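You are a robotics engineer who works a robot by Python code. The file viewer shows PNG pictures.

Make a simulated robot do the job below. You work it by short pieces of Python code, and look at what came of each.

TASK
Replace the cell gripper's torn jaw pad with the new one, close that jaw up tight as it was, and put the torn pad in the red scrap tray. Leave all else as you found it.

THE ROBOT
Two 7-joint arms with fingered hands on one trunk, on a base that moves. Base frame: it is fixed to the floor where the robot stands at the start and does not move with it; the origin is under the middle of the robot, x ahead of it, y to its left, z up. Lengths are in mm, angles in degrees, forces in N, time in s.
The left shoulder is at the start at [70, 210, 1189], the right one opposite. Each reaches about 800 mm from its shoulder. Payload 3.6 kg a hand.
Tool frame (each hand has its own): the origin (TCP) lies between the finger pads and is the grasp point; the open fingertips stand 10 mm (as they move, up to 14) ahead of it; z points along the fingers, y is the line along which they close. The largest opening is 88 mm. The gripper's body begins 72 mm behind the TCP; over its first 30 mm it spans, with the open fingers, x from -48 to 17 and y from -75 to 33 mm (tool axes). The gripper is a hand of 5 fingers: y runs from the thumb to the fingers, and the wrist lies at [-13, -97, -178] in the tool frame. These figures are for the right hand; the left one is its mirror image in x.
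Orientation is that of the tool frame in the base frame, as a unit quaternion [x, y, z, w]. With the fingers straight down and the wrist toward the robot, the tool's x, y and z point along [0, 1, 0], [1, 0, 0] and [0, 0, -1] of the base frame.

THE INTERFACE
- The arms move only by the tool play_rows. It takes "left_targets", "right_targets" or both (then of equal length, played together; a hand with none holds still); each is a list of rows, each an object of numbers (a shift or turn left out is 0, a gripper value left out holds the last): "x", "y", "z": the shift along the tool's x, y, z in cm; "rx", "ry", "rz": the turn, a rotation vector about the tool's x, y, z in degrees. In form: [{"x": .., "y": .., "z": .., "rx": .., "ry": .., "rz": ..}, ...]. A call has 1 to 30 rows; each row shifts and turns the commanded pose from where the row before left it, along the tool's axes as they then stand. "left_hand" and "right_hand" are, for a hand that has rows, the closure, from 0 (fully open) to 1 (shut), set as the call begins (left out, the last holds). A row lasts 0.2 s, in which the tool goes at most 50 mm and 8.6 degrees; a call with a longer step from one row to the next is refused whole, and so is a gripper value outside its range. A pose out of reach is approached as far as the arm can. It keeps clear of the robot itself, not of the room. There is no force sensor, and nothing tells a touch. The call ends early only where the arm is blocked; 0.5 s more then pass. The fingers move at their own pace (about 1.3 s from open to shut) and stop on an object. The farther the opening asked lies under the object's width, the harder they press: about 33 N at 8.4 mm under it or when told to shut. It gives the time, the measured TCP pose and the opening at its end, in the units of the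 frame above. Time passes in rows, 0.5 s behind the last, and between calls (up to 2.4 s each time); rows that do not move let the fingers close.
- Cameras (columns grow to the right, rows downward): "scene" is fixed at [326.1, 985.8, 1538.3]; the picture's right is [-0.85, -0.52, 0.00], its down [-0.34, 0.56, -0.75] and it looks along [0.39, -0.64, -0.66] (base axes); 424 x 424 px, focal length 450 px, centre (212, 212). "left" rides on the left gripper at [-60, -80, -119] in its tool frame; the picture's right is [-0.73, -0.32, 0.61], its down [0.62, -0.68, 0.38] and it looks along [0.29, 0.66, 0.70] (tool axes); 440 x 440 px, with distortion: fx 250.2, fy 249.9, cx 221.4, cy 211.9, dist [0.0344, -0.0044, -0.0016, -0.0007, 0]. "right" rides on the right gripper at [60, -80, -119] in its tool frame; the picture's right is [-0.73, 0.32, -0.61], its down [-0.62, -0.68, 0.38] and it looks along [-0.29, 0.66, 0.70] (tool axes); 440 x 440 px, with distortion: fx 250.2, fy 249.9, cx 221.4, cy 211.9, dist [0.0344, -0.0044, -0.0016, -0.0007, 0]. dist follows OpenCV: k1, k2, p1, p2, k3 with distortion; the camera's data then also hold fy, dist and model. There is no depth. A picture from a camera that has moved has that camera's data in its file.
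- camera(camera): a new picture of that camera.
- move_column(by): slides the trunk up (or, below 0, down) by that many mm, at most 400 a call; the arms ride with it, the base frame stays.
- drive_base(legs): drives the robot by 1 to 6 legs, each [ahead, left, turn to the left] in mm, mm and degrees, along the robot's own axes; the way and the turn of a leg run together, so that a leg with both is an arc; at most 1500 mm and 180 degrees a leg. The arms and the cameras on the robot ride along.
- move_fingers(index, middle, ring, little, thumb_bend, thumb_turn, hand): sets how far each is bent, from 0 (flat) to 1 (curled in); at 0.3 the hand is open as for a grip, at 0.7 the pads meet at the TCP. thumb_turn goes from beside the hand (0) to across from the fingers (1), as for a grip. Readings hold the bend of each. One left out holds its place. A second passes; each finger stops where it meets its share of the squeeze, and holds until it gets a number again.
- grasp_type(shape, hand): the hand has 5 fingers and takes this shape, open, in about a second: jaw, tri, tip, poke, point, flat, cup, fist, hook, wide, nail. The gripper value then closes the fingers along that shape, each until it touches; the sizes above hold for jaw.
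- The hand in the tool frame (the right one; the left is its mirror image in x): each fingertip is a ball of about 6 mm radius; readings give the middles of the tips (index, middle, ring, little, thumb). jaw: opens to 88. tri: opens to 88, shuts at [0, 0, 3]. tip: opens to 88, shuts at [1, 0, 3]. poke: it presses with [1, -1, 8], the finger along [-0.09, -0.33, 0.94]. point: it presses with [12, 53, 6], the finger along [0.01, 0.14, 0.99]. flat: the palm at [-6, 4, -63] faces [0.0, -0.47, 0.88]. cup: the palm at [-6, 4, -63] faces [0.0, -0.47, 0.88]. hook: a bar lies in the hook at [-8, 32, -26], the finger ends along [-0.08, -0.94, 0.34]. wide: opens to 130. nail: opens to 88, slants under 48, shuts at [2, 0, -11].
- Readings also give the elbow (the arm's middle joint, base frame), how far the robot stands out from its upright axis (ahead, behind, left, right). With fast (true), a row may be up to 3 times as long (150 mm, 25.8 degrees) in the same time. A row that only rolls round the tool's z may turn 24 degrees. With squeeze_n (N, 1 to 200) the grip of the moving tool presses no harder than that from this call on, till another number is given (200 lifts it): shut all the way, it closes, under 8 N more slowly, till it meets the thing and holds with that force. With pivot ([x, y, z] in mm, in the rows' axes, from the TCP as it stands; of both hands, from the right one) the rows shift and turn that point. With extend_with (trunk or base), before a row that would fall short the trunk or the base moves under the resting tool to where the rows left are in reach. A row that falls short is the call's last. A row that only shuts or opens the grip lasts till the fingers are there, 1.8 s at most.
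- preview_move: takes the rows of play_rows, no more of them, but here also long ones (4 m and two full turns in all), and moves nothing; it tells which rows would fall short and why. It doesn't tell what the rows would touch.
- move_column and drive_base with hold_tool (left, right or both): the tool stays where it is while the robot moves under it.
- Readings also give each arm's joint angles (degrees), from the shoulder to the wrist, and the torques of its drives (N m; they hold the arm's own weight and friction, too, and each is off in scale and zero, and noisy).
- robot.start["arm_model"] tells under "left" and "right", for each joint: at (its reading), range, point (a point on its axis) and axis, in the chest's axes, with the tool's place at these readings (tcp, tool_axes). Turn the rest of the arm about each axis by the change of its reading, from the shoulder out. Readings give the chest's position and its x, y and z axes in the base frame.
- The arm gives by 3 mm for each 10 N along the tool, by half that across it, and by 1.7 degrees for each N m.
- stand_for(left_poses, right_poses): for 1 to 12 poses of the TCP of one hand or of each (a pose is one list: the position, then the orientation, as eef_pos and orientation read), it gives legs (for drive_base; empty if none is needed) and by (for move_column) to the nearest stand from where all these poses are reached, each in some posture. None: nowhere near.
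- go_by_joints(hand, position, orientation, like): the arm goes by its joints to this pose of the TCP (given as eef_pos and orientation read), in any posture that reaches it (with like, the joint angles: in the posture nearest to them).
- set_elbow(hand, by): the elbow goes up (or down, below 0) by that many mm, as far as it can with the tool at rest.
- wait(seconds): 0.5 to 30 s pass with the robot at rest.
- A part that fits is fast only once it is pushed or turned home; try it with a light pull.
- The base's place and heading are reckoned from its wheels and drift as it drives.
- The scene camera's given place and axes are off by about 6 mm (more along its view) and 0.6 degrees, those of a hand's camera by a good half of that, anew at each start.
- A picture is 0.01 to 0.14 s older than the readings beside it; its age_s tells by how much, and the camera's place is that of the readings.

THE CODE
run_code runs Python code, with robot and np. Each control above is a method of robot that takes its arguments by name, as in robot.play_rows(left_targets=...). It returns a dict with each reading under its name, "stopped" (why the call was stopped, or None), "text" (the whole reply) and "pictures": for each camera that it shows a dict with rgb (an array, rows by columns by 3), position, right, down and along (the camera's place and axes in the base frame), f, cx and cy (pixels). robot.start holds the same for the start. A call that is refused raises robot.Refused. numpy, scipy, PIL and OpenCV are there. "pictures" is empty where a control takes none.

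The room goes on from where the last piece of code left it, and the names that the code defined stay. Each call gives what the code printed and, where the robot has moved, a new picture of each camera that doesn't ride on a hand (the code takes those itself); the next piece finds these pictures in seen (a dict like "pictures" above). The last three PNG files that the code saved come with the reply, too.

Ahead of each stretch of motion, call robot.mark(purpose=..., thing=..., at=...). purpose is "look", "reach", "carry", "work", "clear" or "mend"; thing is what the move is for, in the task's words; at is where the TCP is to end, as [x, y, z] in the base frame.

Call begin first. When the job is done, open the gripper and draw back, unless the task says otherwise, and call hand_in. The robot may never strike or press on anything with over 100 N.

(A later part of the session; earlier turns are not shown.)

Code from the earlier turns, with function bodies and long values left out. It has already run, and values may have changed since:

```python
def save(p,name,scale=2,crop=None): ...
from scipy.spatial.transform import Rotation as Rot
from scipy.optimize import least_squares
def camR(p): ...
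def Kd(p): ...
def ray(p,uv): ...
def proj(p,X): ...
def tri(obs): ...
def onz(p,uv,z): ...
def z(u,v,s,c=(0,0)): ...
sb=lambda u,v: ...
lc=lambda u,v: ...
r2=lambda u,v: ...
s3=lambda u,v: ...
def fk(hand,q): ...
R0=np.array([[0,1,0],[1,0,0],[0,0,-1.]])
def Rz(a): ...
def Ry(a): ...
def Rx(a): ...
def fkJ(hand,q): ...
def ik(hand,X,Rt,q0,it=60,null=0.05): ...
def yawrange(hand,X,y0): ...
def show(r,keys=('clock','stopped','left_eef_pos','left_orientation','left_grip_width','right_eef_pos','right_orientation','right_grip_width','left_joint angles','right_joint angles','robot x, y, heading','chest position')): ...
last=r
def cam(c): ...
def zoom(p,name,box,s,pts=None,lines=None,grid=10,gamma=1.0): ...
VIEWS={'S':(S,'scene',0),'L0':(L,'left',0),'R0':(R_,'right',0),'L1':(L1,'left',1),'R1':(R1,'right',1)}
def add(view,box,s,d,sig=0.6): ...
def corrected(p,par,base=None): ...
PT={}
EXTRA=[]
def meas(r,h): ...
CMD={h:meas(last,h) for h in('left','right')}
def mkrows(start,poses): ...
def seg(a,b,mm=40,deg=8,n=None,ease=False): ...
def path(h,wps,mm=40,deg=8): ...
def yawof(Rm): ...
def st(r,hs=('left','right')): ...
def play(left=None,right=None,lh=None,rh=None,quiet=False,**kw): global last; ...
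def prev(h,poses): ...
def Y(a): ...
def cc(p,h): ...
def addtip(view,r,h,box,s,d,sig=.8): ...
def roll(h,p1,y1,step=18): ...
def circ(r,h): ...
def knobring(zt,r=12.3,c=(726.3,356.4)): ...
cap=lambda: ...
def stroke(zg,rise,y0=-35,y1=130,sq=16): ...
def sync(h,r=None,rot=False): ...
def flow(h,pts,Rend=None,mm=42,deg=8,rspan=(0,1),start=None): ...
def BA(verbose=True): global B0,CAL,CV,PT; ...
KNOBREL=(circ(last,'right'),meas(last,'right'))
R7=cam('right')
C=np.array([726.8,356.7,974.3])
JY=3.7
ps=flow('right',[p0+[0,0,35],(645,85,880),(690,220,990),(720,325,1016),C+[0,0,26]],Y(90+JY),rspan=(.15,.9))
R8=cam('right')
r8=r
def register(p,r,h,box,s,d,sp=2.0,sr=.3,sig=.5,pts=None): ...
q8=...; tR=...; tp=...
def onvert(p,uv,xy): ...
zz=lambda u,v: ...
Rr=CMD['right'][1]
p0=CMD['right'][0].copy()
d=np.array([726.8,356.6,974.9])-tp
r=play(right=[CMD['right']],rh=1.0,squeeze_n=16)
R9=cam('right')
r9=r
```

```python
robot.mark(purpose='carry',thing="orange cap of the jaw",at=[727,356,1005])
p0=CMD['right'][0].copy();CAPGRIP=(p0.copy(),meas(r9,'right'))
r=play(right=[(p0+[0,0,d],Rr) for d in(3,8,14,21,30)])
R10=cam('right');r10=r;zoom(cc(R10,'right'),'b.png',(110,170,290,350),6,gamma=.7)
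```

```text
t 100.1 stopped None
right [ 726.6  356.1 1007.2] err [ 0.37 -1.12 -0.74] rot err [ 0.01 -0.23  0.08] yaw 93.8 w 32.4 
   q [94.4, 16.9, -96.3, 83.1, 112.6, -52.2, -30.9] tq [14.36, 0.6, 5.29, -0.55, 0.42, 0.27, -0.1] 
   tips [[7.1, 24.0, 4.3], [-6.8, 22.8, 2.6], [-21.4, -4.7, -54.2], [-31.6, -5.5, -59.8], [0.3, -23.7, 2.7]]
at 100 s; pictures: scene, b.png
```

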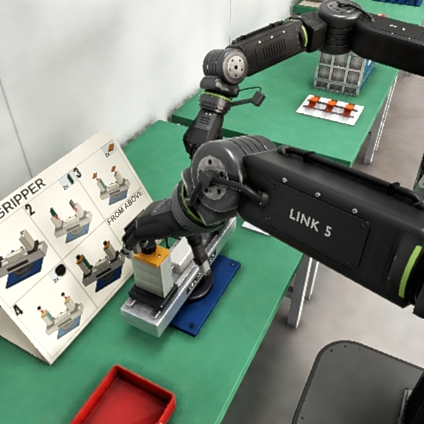

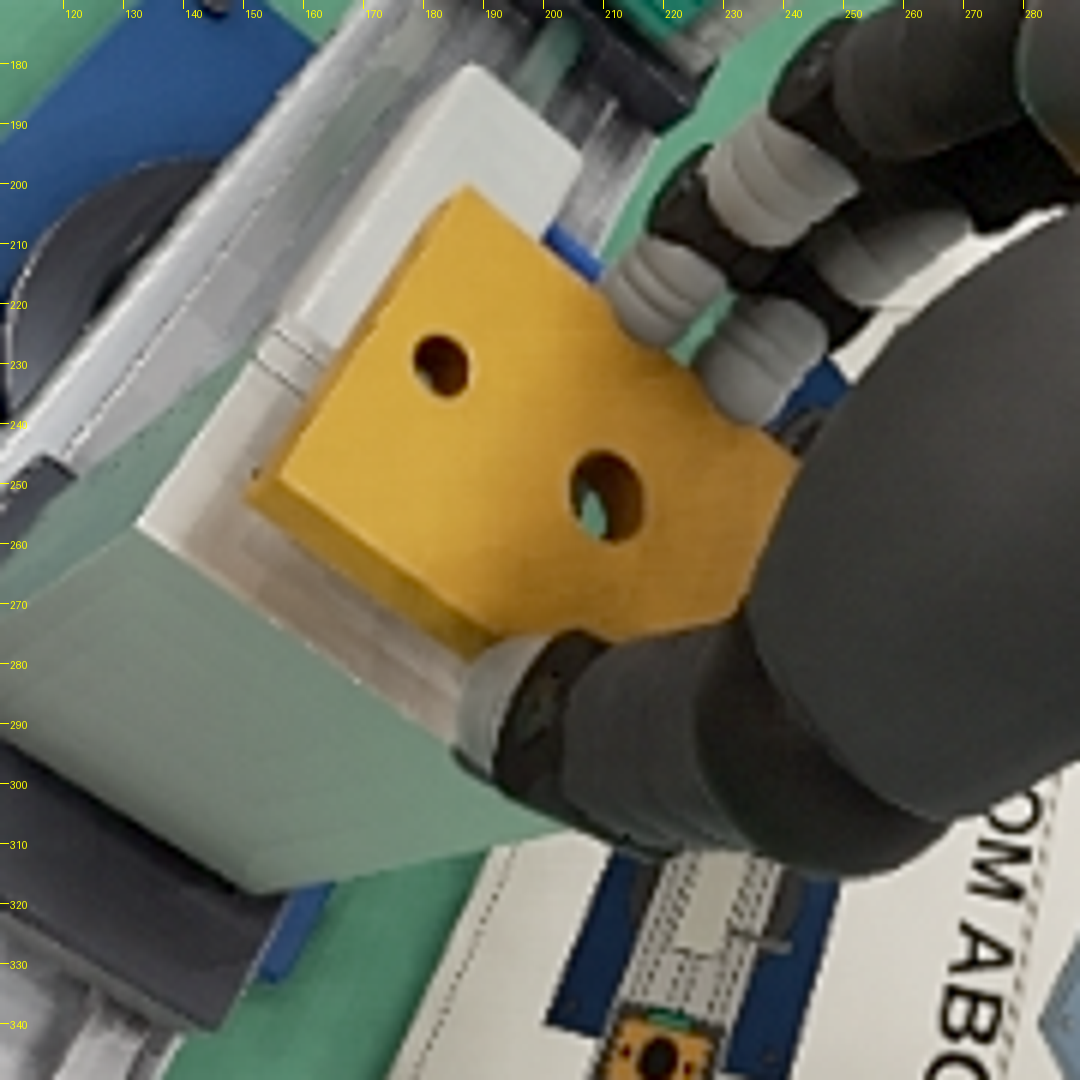

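```python
U=np.array([np.cos(np.radians(JY)),np.sin(np.radians(JY)),0]);V=np.array([-U[1],U[0],0]);Z=np.array([0,0,1.])
C0=np.array([726.83,356.6,0])
def J(u,v,zz_): return C0+u*U+v*V+zz_*Z
RT=Rz(JY)@Rx(-25)@R0
sync('left',rot=True)
G=J(0,26,957)
H=G-RT[:,2]*38
print(H)
ps=flow('left',[(640,560,1095),(705,440,1040),H],RT)
prev('left',ps)
prev('left',[ps[len(ps)//2],ps[-1],(G,RT),(G+[0,0,95],RT),(np.array([630,790,900.]),Y(0)),(np.array([630,450,1050.]),RT),(np.array([667,200,900.]),RT),(np.array([667,200,835.]),RT),(G+[0,0,95],RT)])
prev('right',[(np.array([790,130,1010.]),Rr)])
```

```text
[724.12 398.57 991.44]
every row is in reach
left fingertips at the last pose, as now bent (base frame): [[771.0, 396.0, 993.0], [772.0, 408.0, 986.0], [771.0, 422.0, 983.0], [768.0, 441.0, 992.0], [672.0, 394.0, 991.0]]
every row is in reach
left fingertips at the last pose, as now bent (base frame): [[772.0, 380.0, 1053.0], [773.0, 392.0, 1046.0], [772.0, 406.0, 1043.0], [768.0, 425.0, 1052.0], [673.0, 379.0, 1052.0]]
every row is in reach
right fingertips at the last pose, as now bent (base frame): [[783.0, 152.0, 1004.0], [797.0, 153.0, 1006.0], [813.0, 127.0, 1063.0], [823.0, 126.0, 1067.0], [793.0, 106.0, 1006.0]]
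at 100 s; pictures: scene
```

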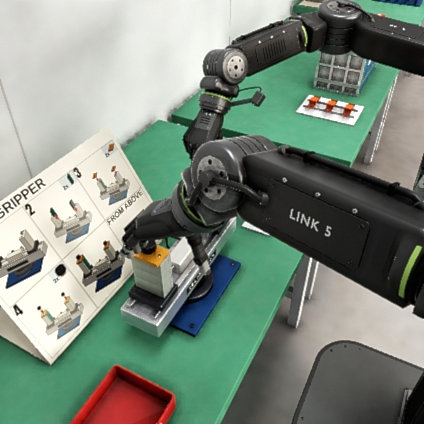

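```python
robot.mark(purpose='reach',thing="torn jaw pad",at=H.tolist())
r=robot.grasp_type(shape='tip',hand='left');print(r['left_fingertips'])
RW=np.array([785,140,1015.])
pr=flow('right',[(735,320,1020),RW],Rr,mm=32)
r=play(left=ps,right=pr,lh=0.42)
L2=cam('left');R11=cam('right');r11=r
tipsw=lambda r,h:[meas(r,h)[0]+meas(r,h)[1]@np.array(t) for t in r[h+'_fingertips']]
save(L2,'l.png',2.5);save(R11,'r.png',2.5)
zoom(cc(L2,'left'),'b.png',(180,190,340,350),6,gamma=.8,pts=tipsw(r,'left'),lines=cap())
```

```text
[[-0.8, 48.8, 2.2], [6.5, -3.0, -37.5], [21.4, -5.8, -43.4], [31.1, -6.2, -47.3], [-0.5, -50.8, 0.6]]
t 104.4 stopped None
left [724.4 397.4 992.2] err [ 0.28 -1.17  0.76] rot err [-0.09 -0.24  0.09] yaw 3.7 w 49.6 
   q [-57.6, 132.9, 41.6, 122.3, 47.4, -31.0, 109.5] tq [11.2, 2.41, 5.07, -1.85, -0.23, 0.39, -0.07] 
   tips [[0.2, 31.5, 2.0], [7.8, -2.8, -39.8], [21.6, -5.6, -45.7], [30.6, -6.9, -52.7], [-0.5, -31.6, 2.1]]
right [ 789.6  140.2 1014.8] err [ 4.6  0.2 -0.2] rot err [ 0.12 -0.23 -0.03] yaw 93.7 w 32.4 
   q [90.7, 42.6, -90.7, 81.1, 120.9, -67.5, -57.6] tq [13.57, -0.73, 4.76, 0.04, 0.48, 0.23, -0.12] 
   tips [[7.1, 24.0, 4.3], [-6.8, 22.8, 2.6], [-21.4, -4.7, -54.2], [-31.6, -5.5, -59.8], [0.3, -23.7, 2.7]]
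at 104 s; pictures: scene, l.png, r.png, b.png
```

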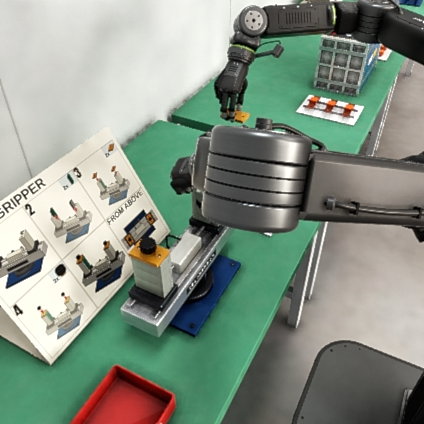

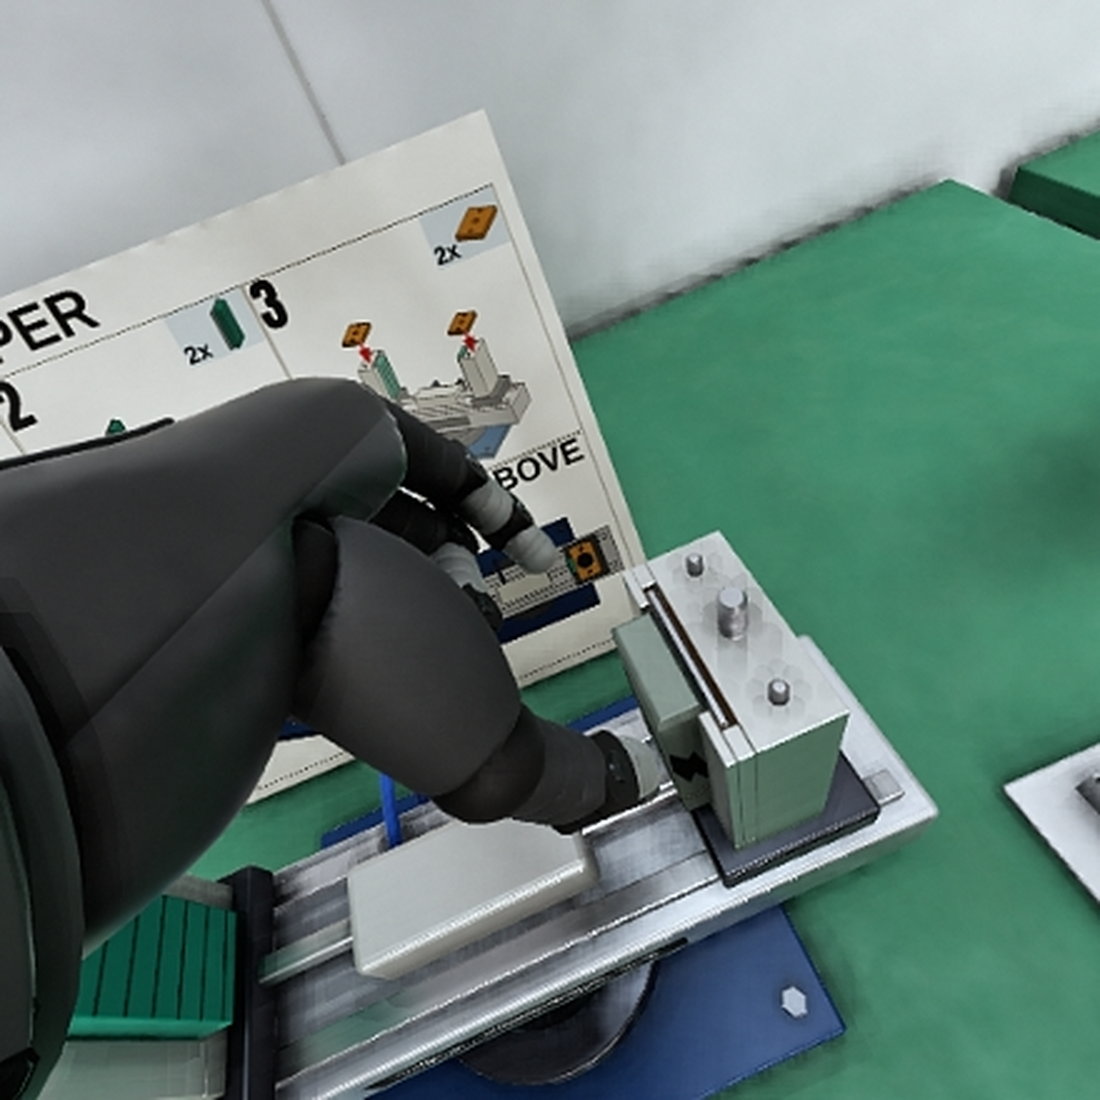

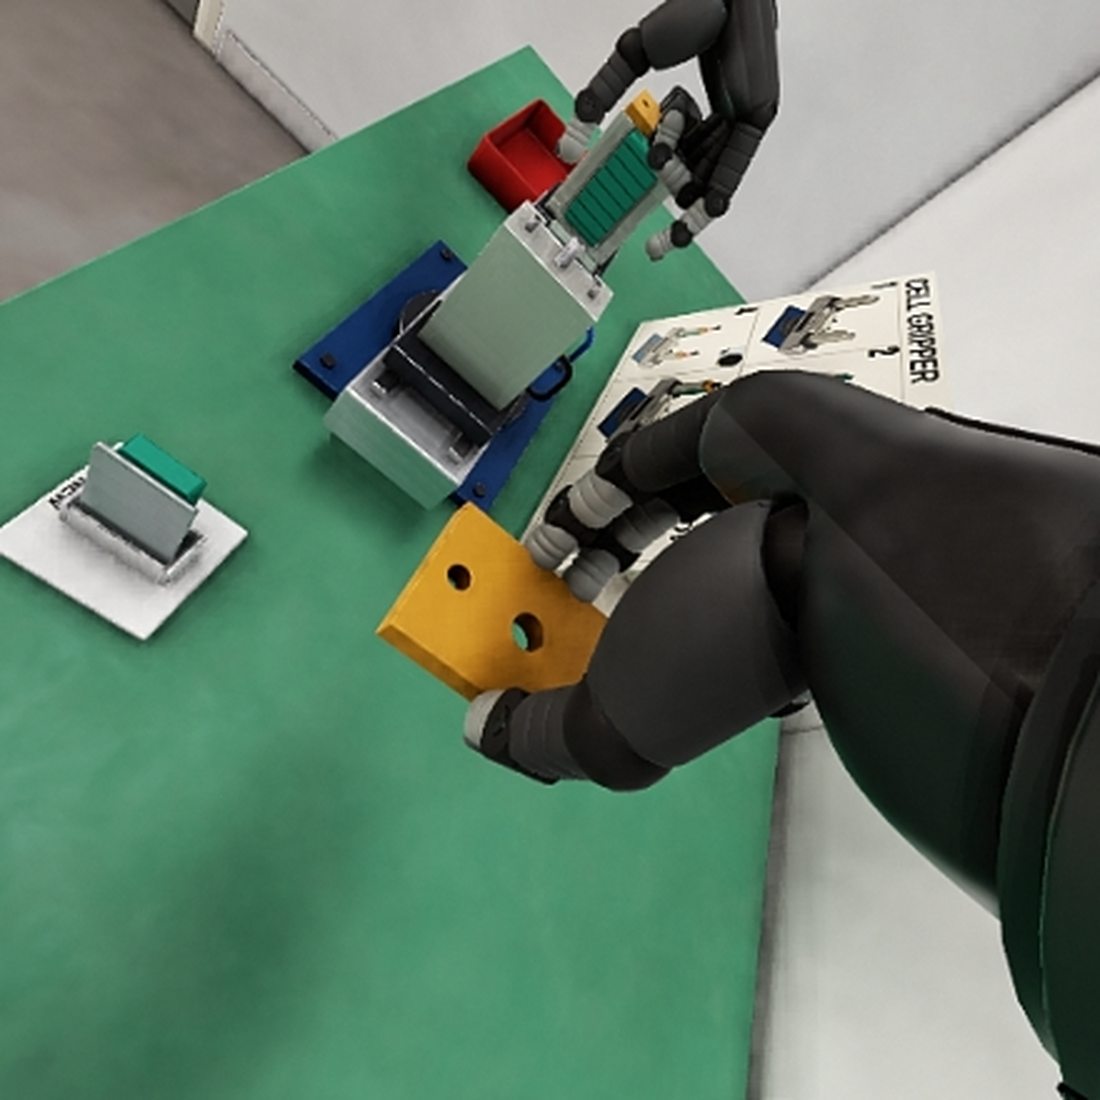

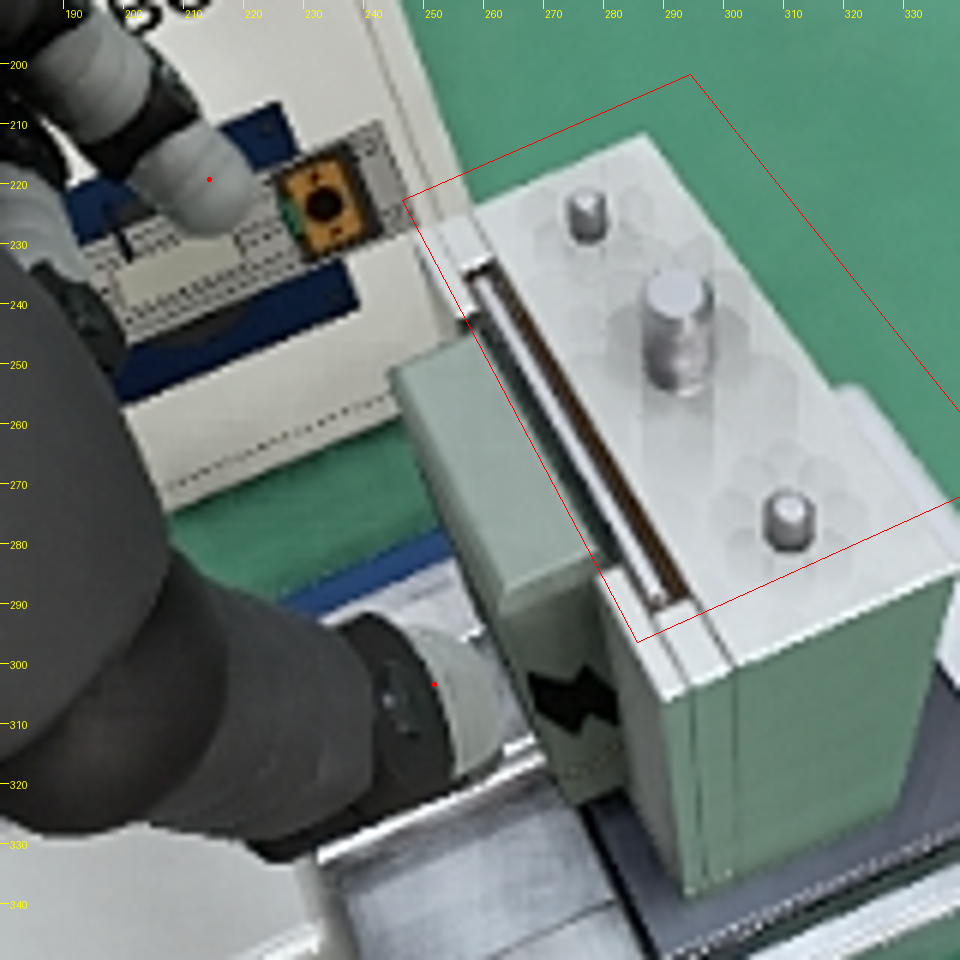

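```python
zoom(cc(L2,'left'),'a.png',(235,205,350,345),9,gamma=1.0)
zoom(cc(R11,'right'),'b.png',(150,35,290,175),8,gamma=.9,pts=tipsw(last,'left'))
zoom(cc(R11,'right'),'c.png',(0,165,110,265),9,gamma=.9,pts=np.array(list(PT.values())))
rL2=last
```

```text
at 104 s; pictures: a.png, b.png, c.png
```

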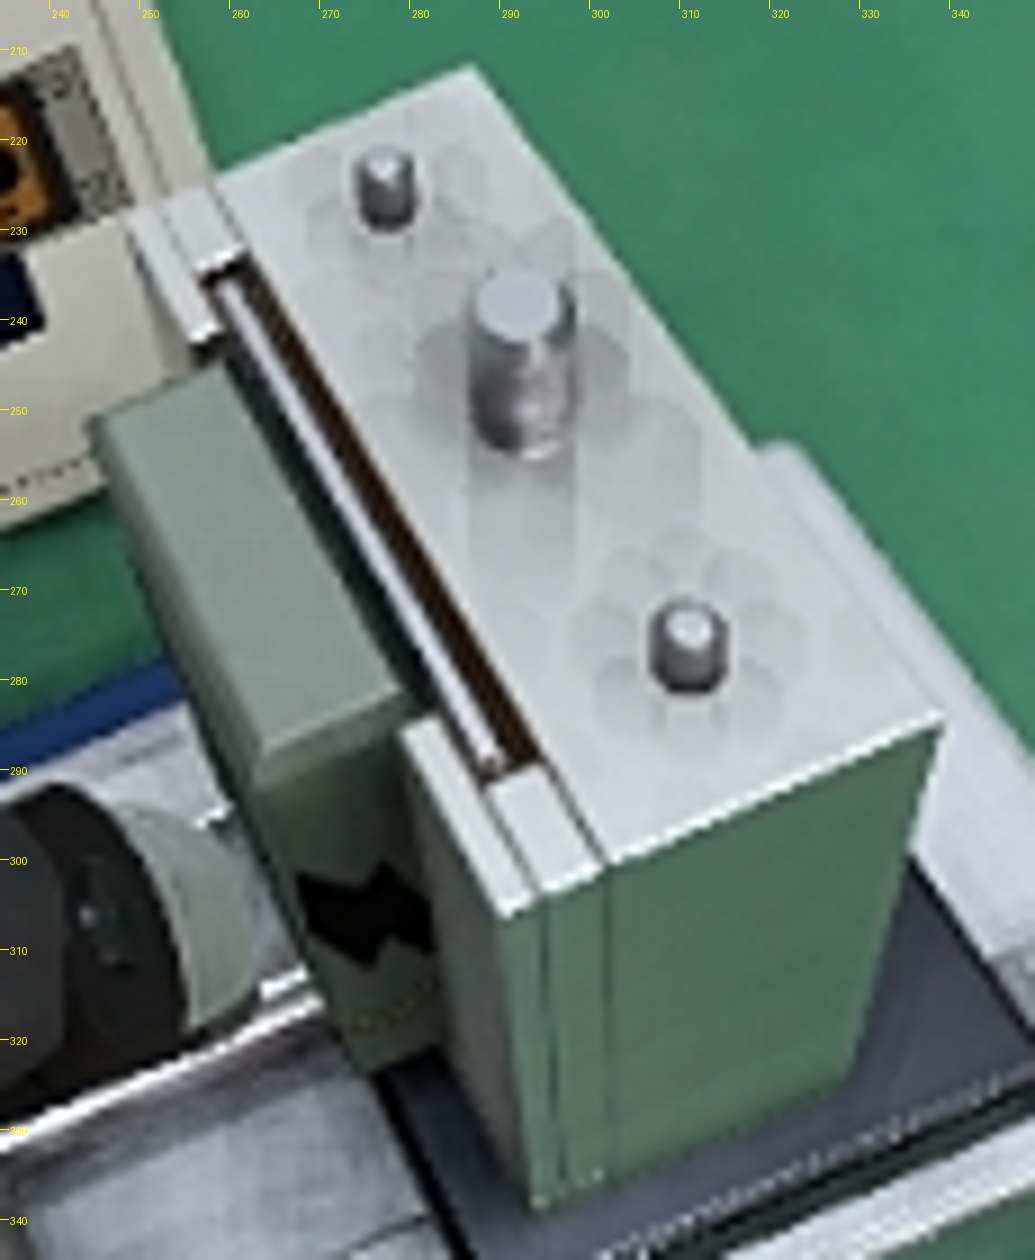

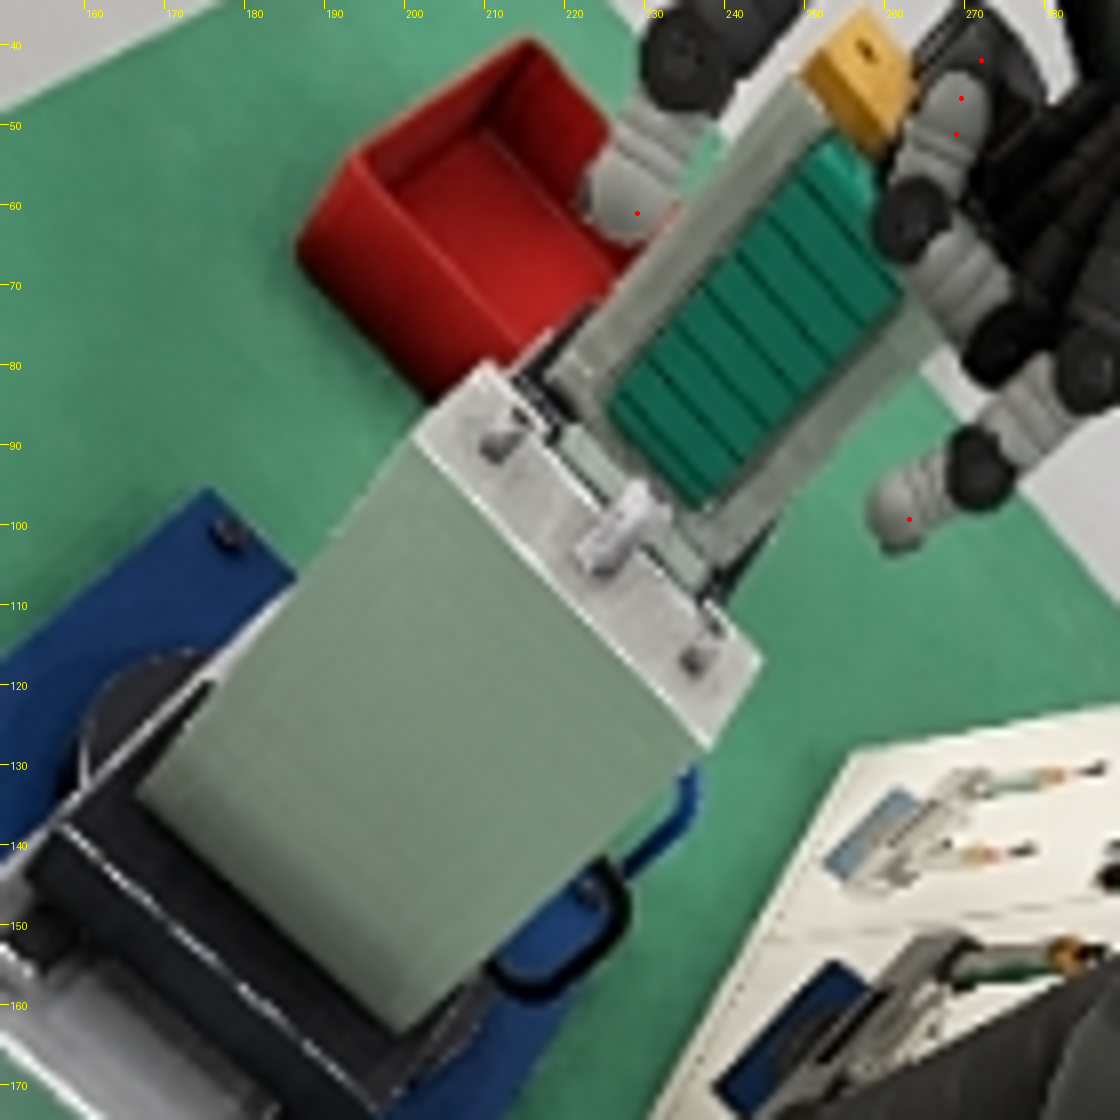

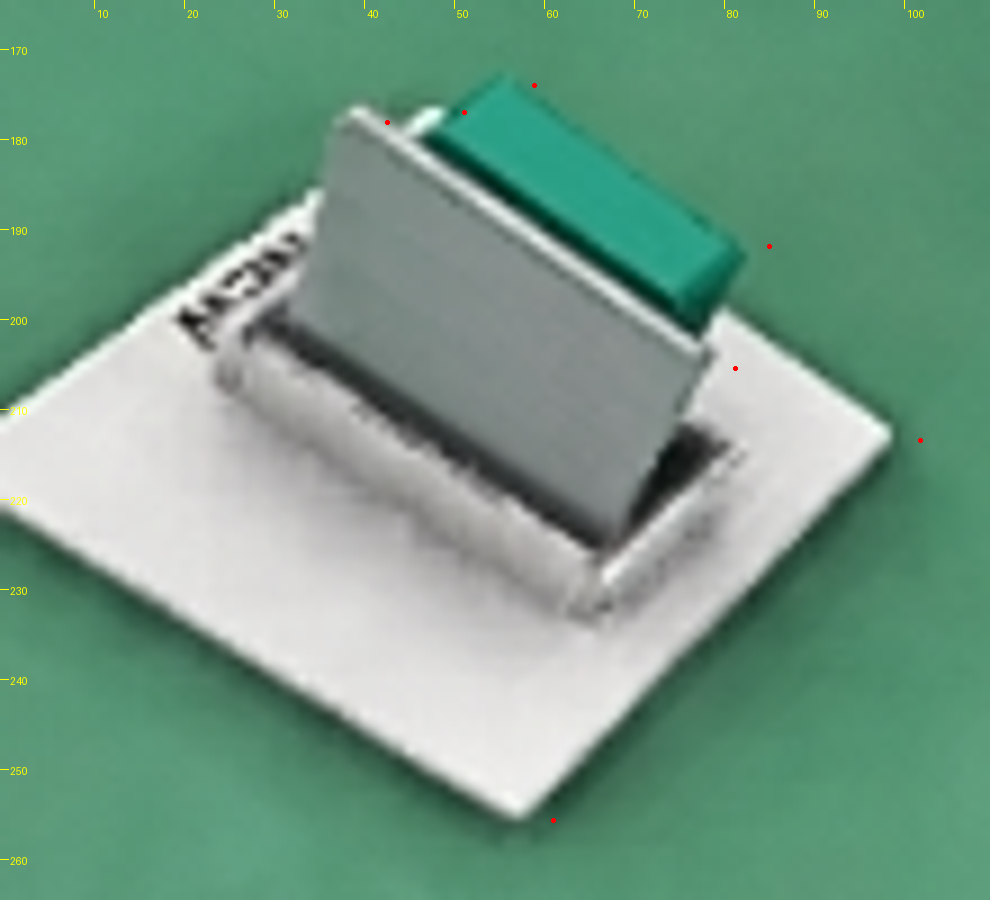

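```python
VIEWS['L2']=(L2,'left',1);VIEWS['R11']=(R11,'right',1);VIEWS['R10']=(R10,'right',1);VIEWS['R8']=(R8,'right',1)
add('L2',(235,205),9,dict(tFO=(473,62),tNO=(946,716),tNI=(504,919),tFI=(127,213),jbNI=(537,1220),jbNO=(848,1080),stud=(521,303),rubF=(92,420),rubN=(258,770)),.5)
add('L2',(0,0),2.5,dict(boltR=(794,1001),blueR=(845,1027),cardTR=(484,110),wFp=(1003,787),railNO=(938,815),railFO=(803,636)),.9)
add('R11',(150,35),8,dict(tNO=(412,438),tFO=(709,752),tFI=(765,658),tNI=(485,360),jbNO=(137,797),jbFO=(402,1035),stud=(645,497),boltL=(228,535),blueL=(208,488)),.5)
add('R11',(0,165),9,dict(plN=(352,110),plF=(712,355),nrN=(505,72),nrF=(742,245),wFp=(895,435),wFm=(519,820)))
add('R10',(110,170),6,dict(tNO=(135,523),tNI=(277,320),jbFO=(255,895)))
add('R8',(110,190),6,dict(cNI=(378,151),cNO=(186,428),cFI=(740,443),pinN=(345,320),pinF=(640,543),jbFO=(300,768),stud=(538,420),tNO=(177,388)))
addtip('L2',rL2,'left',(180,190),6,{0:(213,190)})
EXTRA.append(lambda G,cal,cv:np.r_[[(G(a)[2]-G(b)[2])/.2 for a,b in[('tFO','tNO'),('tNO','tNI'),('tNI','tFI')]],(G('stud')[:2]-(G('pinN')+G('pinF'))[:2]/2)/.2,(G('tNO')-G('jbNO'))[:2]/.3,(G('tFO')-G('jbFO'))[:2]/.3,(G('tNI')-G('jbNI'))[:2]/.3])
s=BA()
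C0=np.r_[PT['stud'][:2],0];print(C0)
def toJ(X): d=np.array(X)-C0;return np.array([d@U,d@V,d[2]])
for n in ['stud','cFI','cFO','cNI','cNO','pinN','pinF','tFO','tNO','tNI','tFI','rubF','rubN','jbNI','jbNO','jbFO','plF','plN','nrF','nrN','wNp','wNm','wFm','wFp']: print(n,PT[n],toJ(PT[n]))
ZT=np.mean([PT[n][2] for n in['tFO','tNO','tNI','tFI']])
for n,uv in dict(slotFB=(246,252),slotFF=(199,273),slotNB=(543,762),slotNF=(484,785),lipF1=(192,345),lipF2=(226,332),lipN1=(402,729),lipN2=(440,716),plF=(226,283),plN=(495,765)).items():
    print(n,toJ(onz(CV['L2'],z(*uv,9,(235,205)),ZT)))
```

```text
cost 66.46652917372185 484 {'scene': array([-4.36, -3.98, -5.44,  0.02, -0.06,  0.01]), 'left': array([-0.55,  1.46,  1.62, -0.13,  0.01, -0.17]), 'right': array([ 1.81,  2.91, -0.98,  0.07, -0.17, -0.26])} [ 0.33  1.39  0.05 -0.01 -0.    0.  ]
L0 [-0.1   0.32  0.15 -0.05  0.05 -0.08]
R0 [ 0.34  0.14 -0.06 -0.    0.08 -0.06]
L1 [ 0.39  0.41  0.1  -0.02  0.03  0.04]
R1 [-0.77 -0.16 -0.19 -0.02 -0.09  0.03]
R2 [ 0.02 -0.08  0.09  0.02 -0.01  0.02]
R3 [ 1.65  1.25  0.5  -0.09 -0.04 -0.04]
R4 [-0.11  0.98 -0.09 -0.16  0.09 -0.03]
R5 [-0.58 -0.45 -0.93  0.09 -0.18 -0.09]
L2 [-0.17  0.19 -0.12 -0.08 -0.04 -0.04]
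R11 [ 0.62  0.27  0.34 -0.01  0.18  0.01]
R10 [ 0.37  0.35 -0.52 -0.04  0.12 -0.08]
R8 [ 0.81  0.14  0.64 -0.03  0.03  0.17]
  res R1 blueR [1.2  0.34]
  res L0 knob [0.33 1.29]
  res L0 cNI [-1.21  0.83]
  res R2 rubN [-1.12  0.55]
  res R3 rubN [ 1.22 -0.94]
[726.25 356.34   0.  ]
stud [726.25 356.34 981.82] [  0.     0.   981.82]
cFI [754.61 377.88 974.55] [ 29.69  19.67 974.55]
cFO [757.09 339.18 974.61] [ 29.67 -19.12 974.61]
cNI [695.35 374.4  974.46] [-29.67  20.02 974.46]
cNO [697.86 334.79 974.48] [-29.72 -19.68 974.48]
pinN [704.16 355.   974.39] [-22.13   0.09 974.39]
pinF [748.25 357.68 974.15] [ 22.05  -0.08 974.15]
tFO [758.89 345.64 966.14] [ 31.88 -12.79 966.14]
tNO [695.37 341.74 966.15] [-31.76 -12.58 966.15]
tNI [692.94 373.9  966.15] [-32.11  19.67 966.15]
tFI [756.72 378.14 966.21] [ 31.82  19.78 966.21]
rubF [741.24 387.41 962.88] [ 16.96  30.04 962.88]
rubN [708.04 385.36 965.6 ] [-16.3   30.13 965.6 ]
jbNI [693.06 374.01 877.58] [-31.98  19.77 877.58]
jbNO [695.31 341.78 877.91] [-31.81 -12.53 877.91]
jbFO [758.84 345.55 878.28] [ 31.83 -12.87 878.28]
plF [689.57 190.52 846.81] [ -47.3  -163.11  846.81]
plN [644.51 187.44 846.67] [ -92.46 -163.28  846.67]
nrF [681.05 205.54 846.87] [ -54.83 -147.57  846.87]
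nrN [650.11 202.34 847.4 ] [ -85.91 -148.76  847.4 ]
wNp [624.09 233.13 766.83] [-109.9  -116.36  766.83]
wNm [628.89 154.16 766.79] [-110.2  -195.47  766.79]
wFm [708.19 159.24 766.98] [ -30.73 -195.53  766.98]
wFp [703.35 237.93 766.82] [ -30.49 -116.68  766.82]
slotFB [ 23.57  12.47 966.16]
slotFF [ 23.53  16.75 966.16]
slotNB [-24.02  12.3  966.16]
slotNF [-23.82  16.64 966.16]
lipF1 [ 17.49  20.08 966.16]
lipF2 [ 17.32  17.15 966.16]
lipN1 [-18.    19.8  966.16]
lipN2 [-18.25  17.   966.16]
plF [ 21.59  15.19 966.16]
plN [-22.89  15.3  966.16]
at 104 s; pictures: none, as the robot has not moved
```

```python
G=J(0,26.5,955)-RT[:,2]*2.5
err=meas(rL2,'left')[0]-CMD['left'][0];print(err,G)
Gc=G-err*0.7
p0=CMD['left'][0].copy()
ps=[(p0+(Gc-p0)*k,RT) for k in(.4,.75,.92,1)]
prev('left',ps)
robot.mark(purpose='reach',thing="torn jaw pad",at=G.tolist())
r=play(left=ps,lh=0.5)
L3=cam('left');R12=cam('right');rL3=r
print([toJ(t) for t in tipsw(r,'left')])
zoom(cc(L3,'left'),'a.png',(180,180,340,340),6,gamma=.9,pts=tipsw(r,'left')+[PT[n] for n in['tFO','tNO','tNI','tFI','stud']])
zoom(cc(R12,'right'),'b.png',(180,45,290,155),8,gamma=.9,pts=tipsw(last,'left'))
```

```text
[ 0.28 -1.17  0.76] [724.47 383.84 957.27]
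every row is in reach
left fingertips at the last pose, as now bent (base frame): [[754.0, 385.0, 955.0], [718.0, 408.0, 990.0], [714.0, 422.0, 990.0], [712.0, 434.0, 992.0], [690.0, 381.0, 956.0]]
t 105.7 stopped None
left [723.9 384.7 955.6] err [-0.37  0.04 -1.13] rot err [-0.09 -0.24  0.09] yaw 3.7 w 43.0 
   q [-63.9, 135.8, 42.4, 121.2, 36.9, -32.2, 118.8] tq [11.76, 2.18, 4.73, -1.58, -0.19, 0.29, -0.06] 
   tips [[0.7, 28.4, 2.5], [6.6, -3.0, -39.5], [21.6, -5.6, -45.7], [30.0, -6.6, -52.8], [-0.6, -29.2, 2.8]]
[array([ 27.9 ,  28.07, 953.16]), array([ -3.68,  51.19, 988.55]), array([ -6.31,  67.39, 987.79]), array([ -7.34,  78.01, 990.65]), array([-29.7 ,  26.67, 953.2 ])]
at 106 s; pictures: scene, a.png, b.png
```

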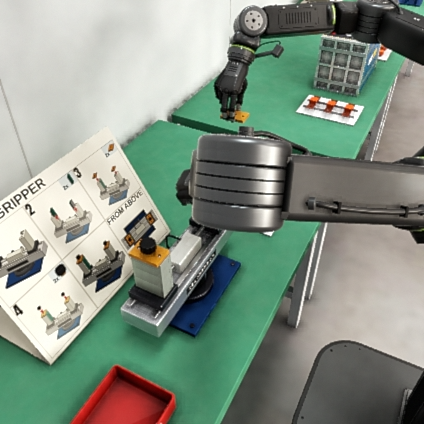

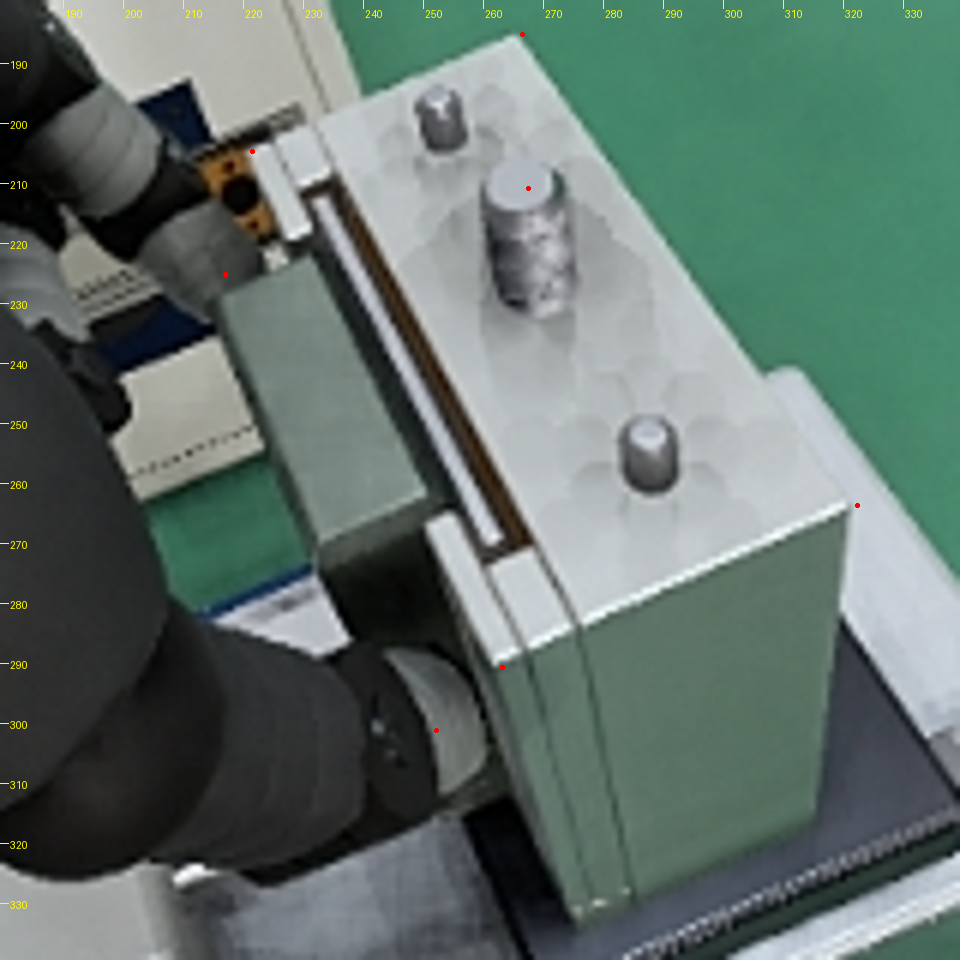

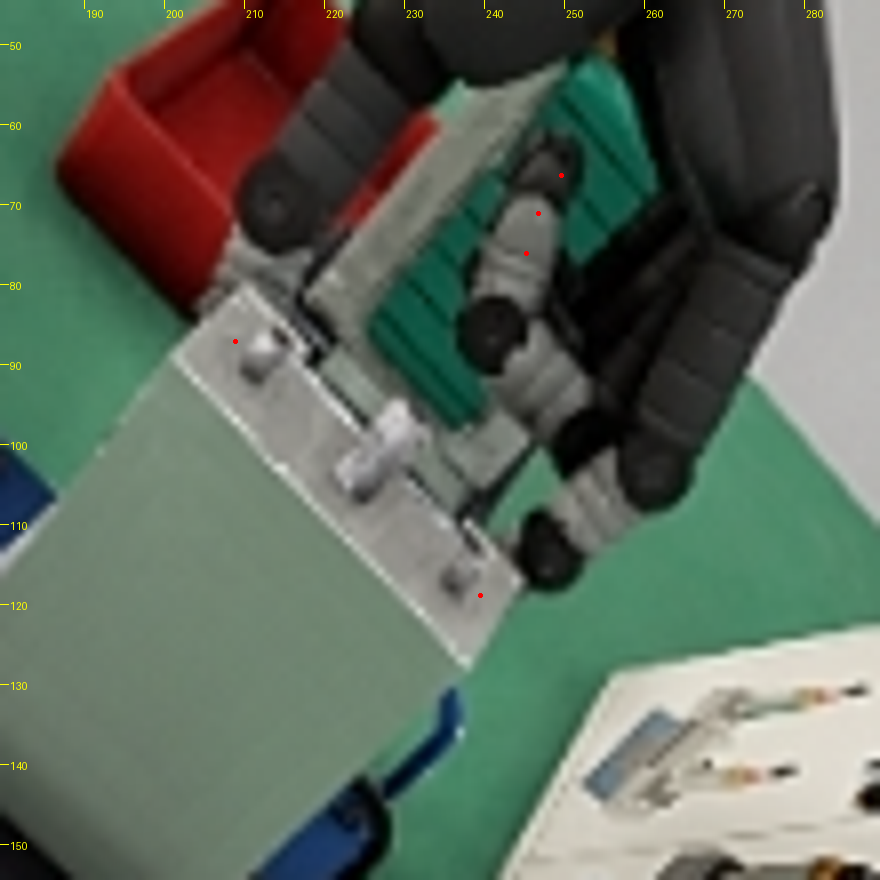

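```python
qL3,tp,tR=register(L3,rL3,'left',(180,180),6,dict(tFO=(516,33),tNO=(851,506),tNI=(495,668),tFI=(247,148),stud=(520,185),jbNI=(578,928),jbNO=(815,815)))
print([toJ(tp+tR@np.array(t)) for t in rL3['left_fingertips']])
p0=CMD['left'][0]-0.9*V+0.5*U
r=play(left=[(p0,RT)]*4,lh=1.0,squeeze_n=22)
L4=cam('left');rL4=r
zoom(cc(L4,'left'),'a.png',(180,180,340,340),6,gamma=.9,pts=tipsw(r,'left'))
print([toJ(t) for t in tipsw(r,'left')])
```

```text
shift [-0.34 -0.51 -0.24  0.17  0.37 -0.04] res [[0.0, -0.4], [-0.2, -0.4], [0.0, -0.2], [-0.1, 0.1], [0.2, 0.4], [0.4, -0.1], [-0.4, 0.8]]
[array([ 27.51,  27.58, 952.73]), array([ -3.83,  50.6 , 988.4 ]), array([ -6.45,  66.81, 987.71]), array([ -7.45,  77.42, 990.61]), array([-30.09,  26.22, 953.13])]
t 107.1 stopped None
left [723.2 383.8 956.7] err [-1.63  0.01 -0.03] rot err [ 0.16 -0.17 -0.01] yaw 3.7 w 26.7 
   q [-64.1, 136.0, 42.6, 121.0, 36.8, -32.3, 118.9] tq [11.47, 1.23, 4.57, -1.27, -0.21, 0.21, -0.13] 
   tips [[0.8, 19.8, 2.4], [6.7, -3.3, -42.9], [21.0, -6.2, -49.3], [30.2, -6.9, -54.3], [0.2, -20.5, 1.6]]
[array([ 18.54,  27.31, 954.25]), array([ -4.68,  51.71, 992.8 ]), array([ -7.58,  67.38, 992.59]), array([ -8.28,  77.83, 993.26]), array([-21.76,  27.11, 955.1 ])]
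at 107 s; pictures: scene, a.png
```

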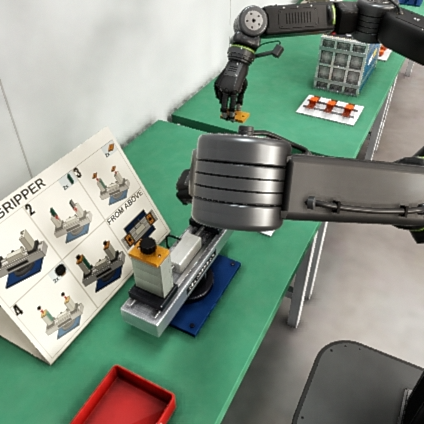

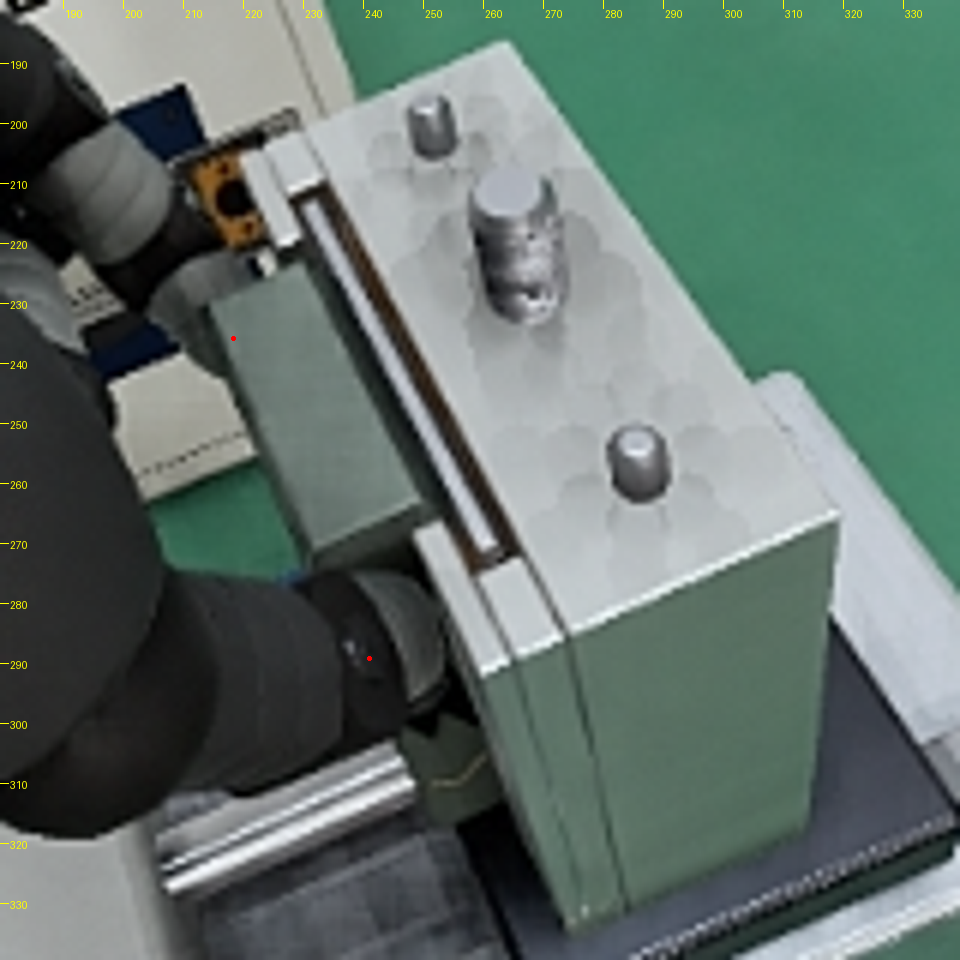

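```python
robot.mark(purpose='work',thing="torn jaw pad",at=[724,384,1050])
p0=CMD['left'][0].copy();PADGRIP=p0.copy()
r=play(left=[(p0+[0,0,d],RT) for d in(3,8,15,25,35)])
L5=cam('left');rL5=r
zoom(cc(L5,'left'),'a.png',(180,180,350,370),5,gamma=.9,pts=tipsw(r,'left'))
```

```text
t 108.7 stopped None
left [724.6 383.1 991.2] err [-0.23 -0.69 -0.53] rot err [ 0.08 -0.06  0.13] yaw 3.8 w 25.9 
   q [-56.1, 136.7, 40.4, 122.7, 45.3, -31.1, 115.4] tq [12.8, 1.89, 6.12, -2.48, -0.36, 0.86, -0.11] 
   tips [[-3.0, 20.3, 2.3], [6.7, -2.4, -49.2], [21.0, -4.7, -54.8], [31.6, -4.7, -58.6], [-0.8, -20.3, 1.2]]
at 109 s; pictures: scene, a.png
```

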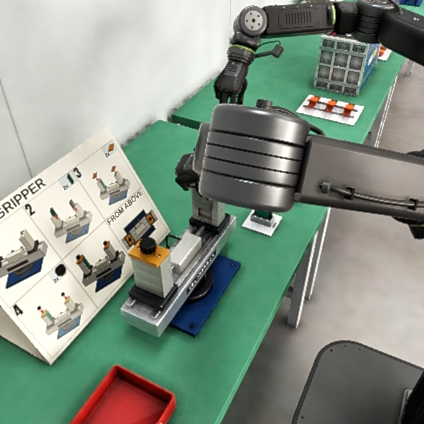

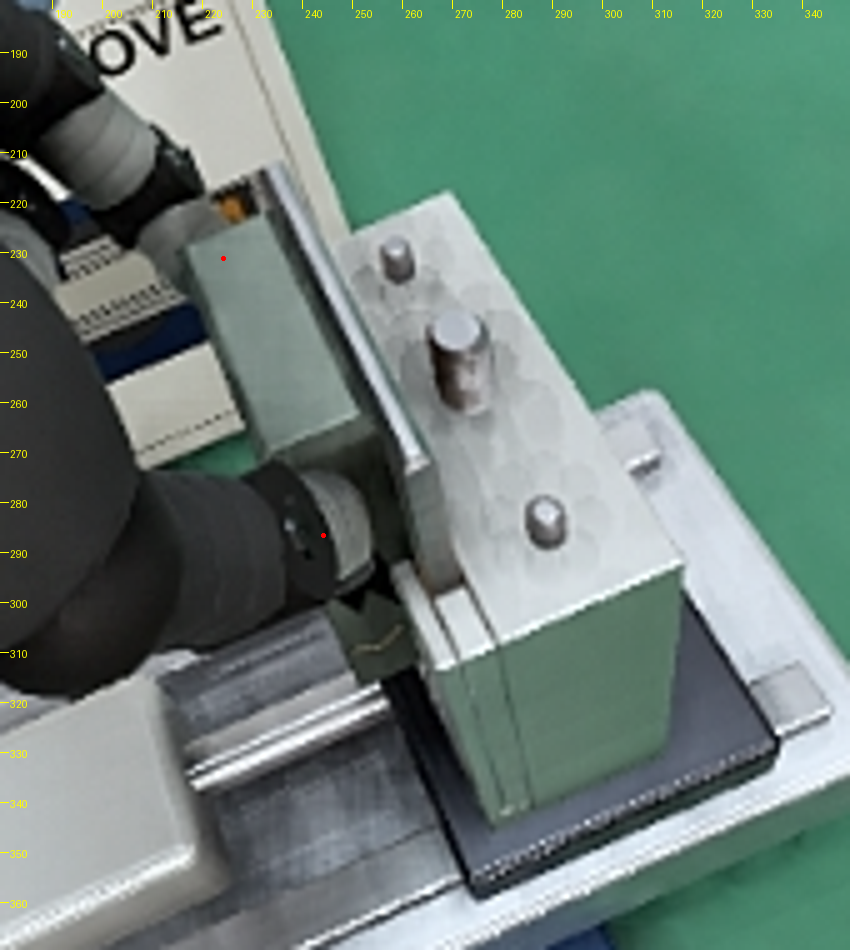

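```python
r=play(left=[(PADGRIP+[0,0,d],RT) for d in(44,56,68,80,92)])
L6=cam('left');rL6=r;R13=cam('right')
zoom(cc(L6,'left'),'a.png',(180,190,340,370),6,gamma=.9,pts=tipsw(r,'left'))
zoom(cc(R13,'right'),'b.png',(190,10,320,140),8,gamma=.9,pts=tipsw(last,'left'))
```

```text
t 110.3 stopped None
left [ 723.9  383.4 1050.2] err [-0.93 -0.39  1.47] rot err [ 0.08 -0.25  0.01] yaw 3.7 w 25.5 
   q [-45.2, 137.2, 39.2, 123.0, 63.1, -29.6, 103.9] tq [11.49, 2.18, 5.36, -2.58, -0.19, 0.56, -0.04] 
   tips [[-1.2, 20.2, 3.1], [6.7, -2.4, -49.2], [21.5, -4.1, -55.1], [31.6, -4.7, -58.6], [-0.4, -18.9, 2.3]]
at 110 s; pictures: scene, a.png, b.png
```

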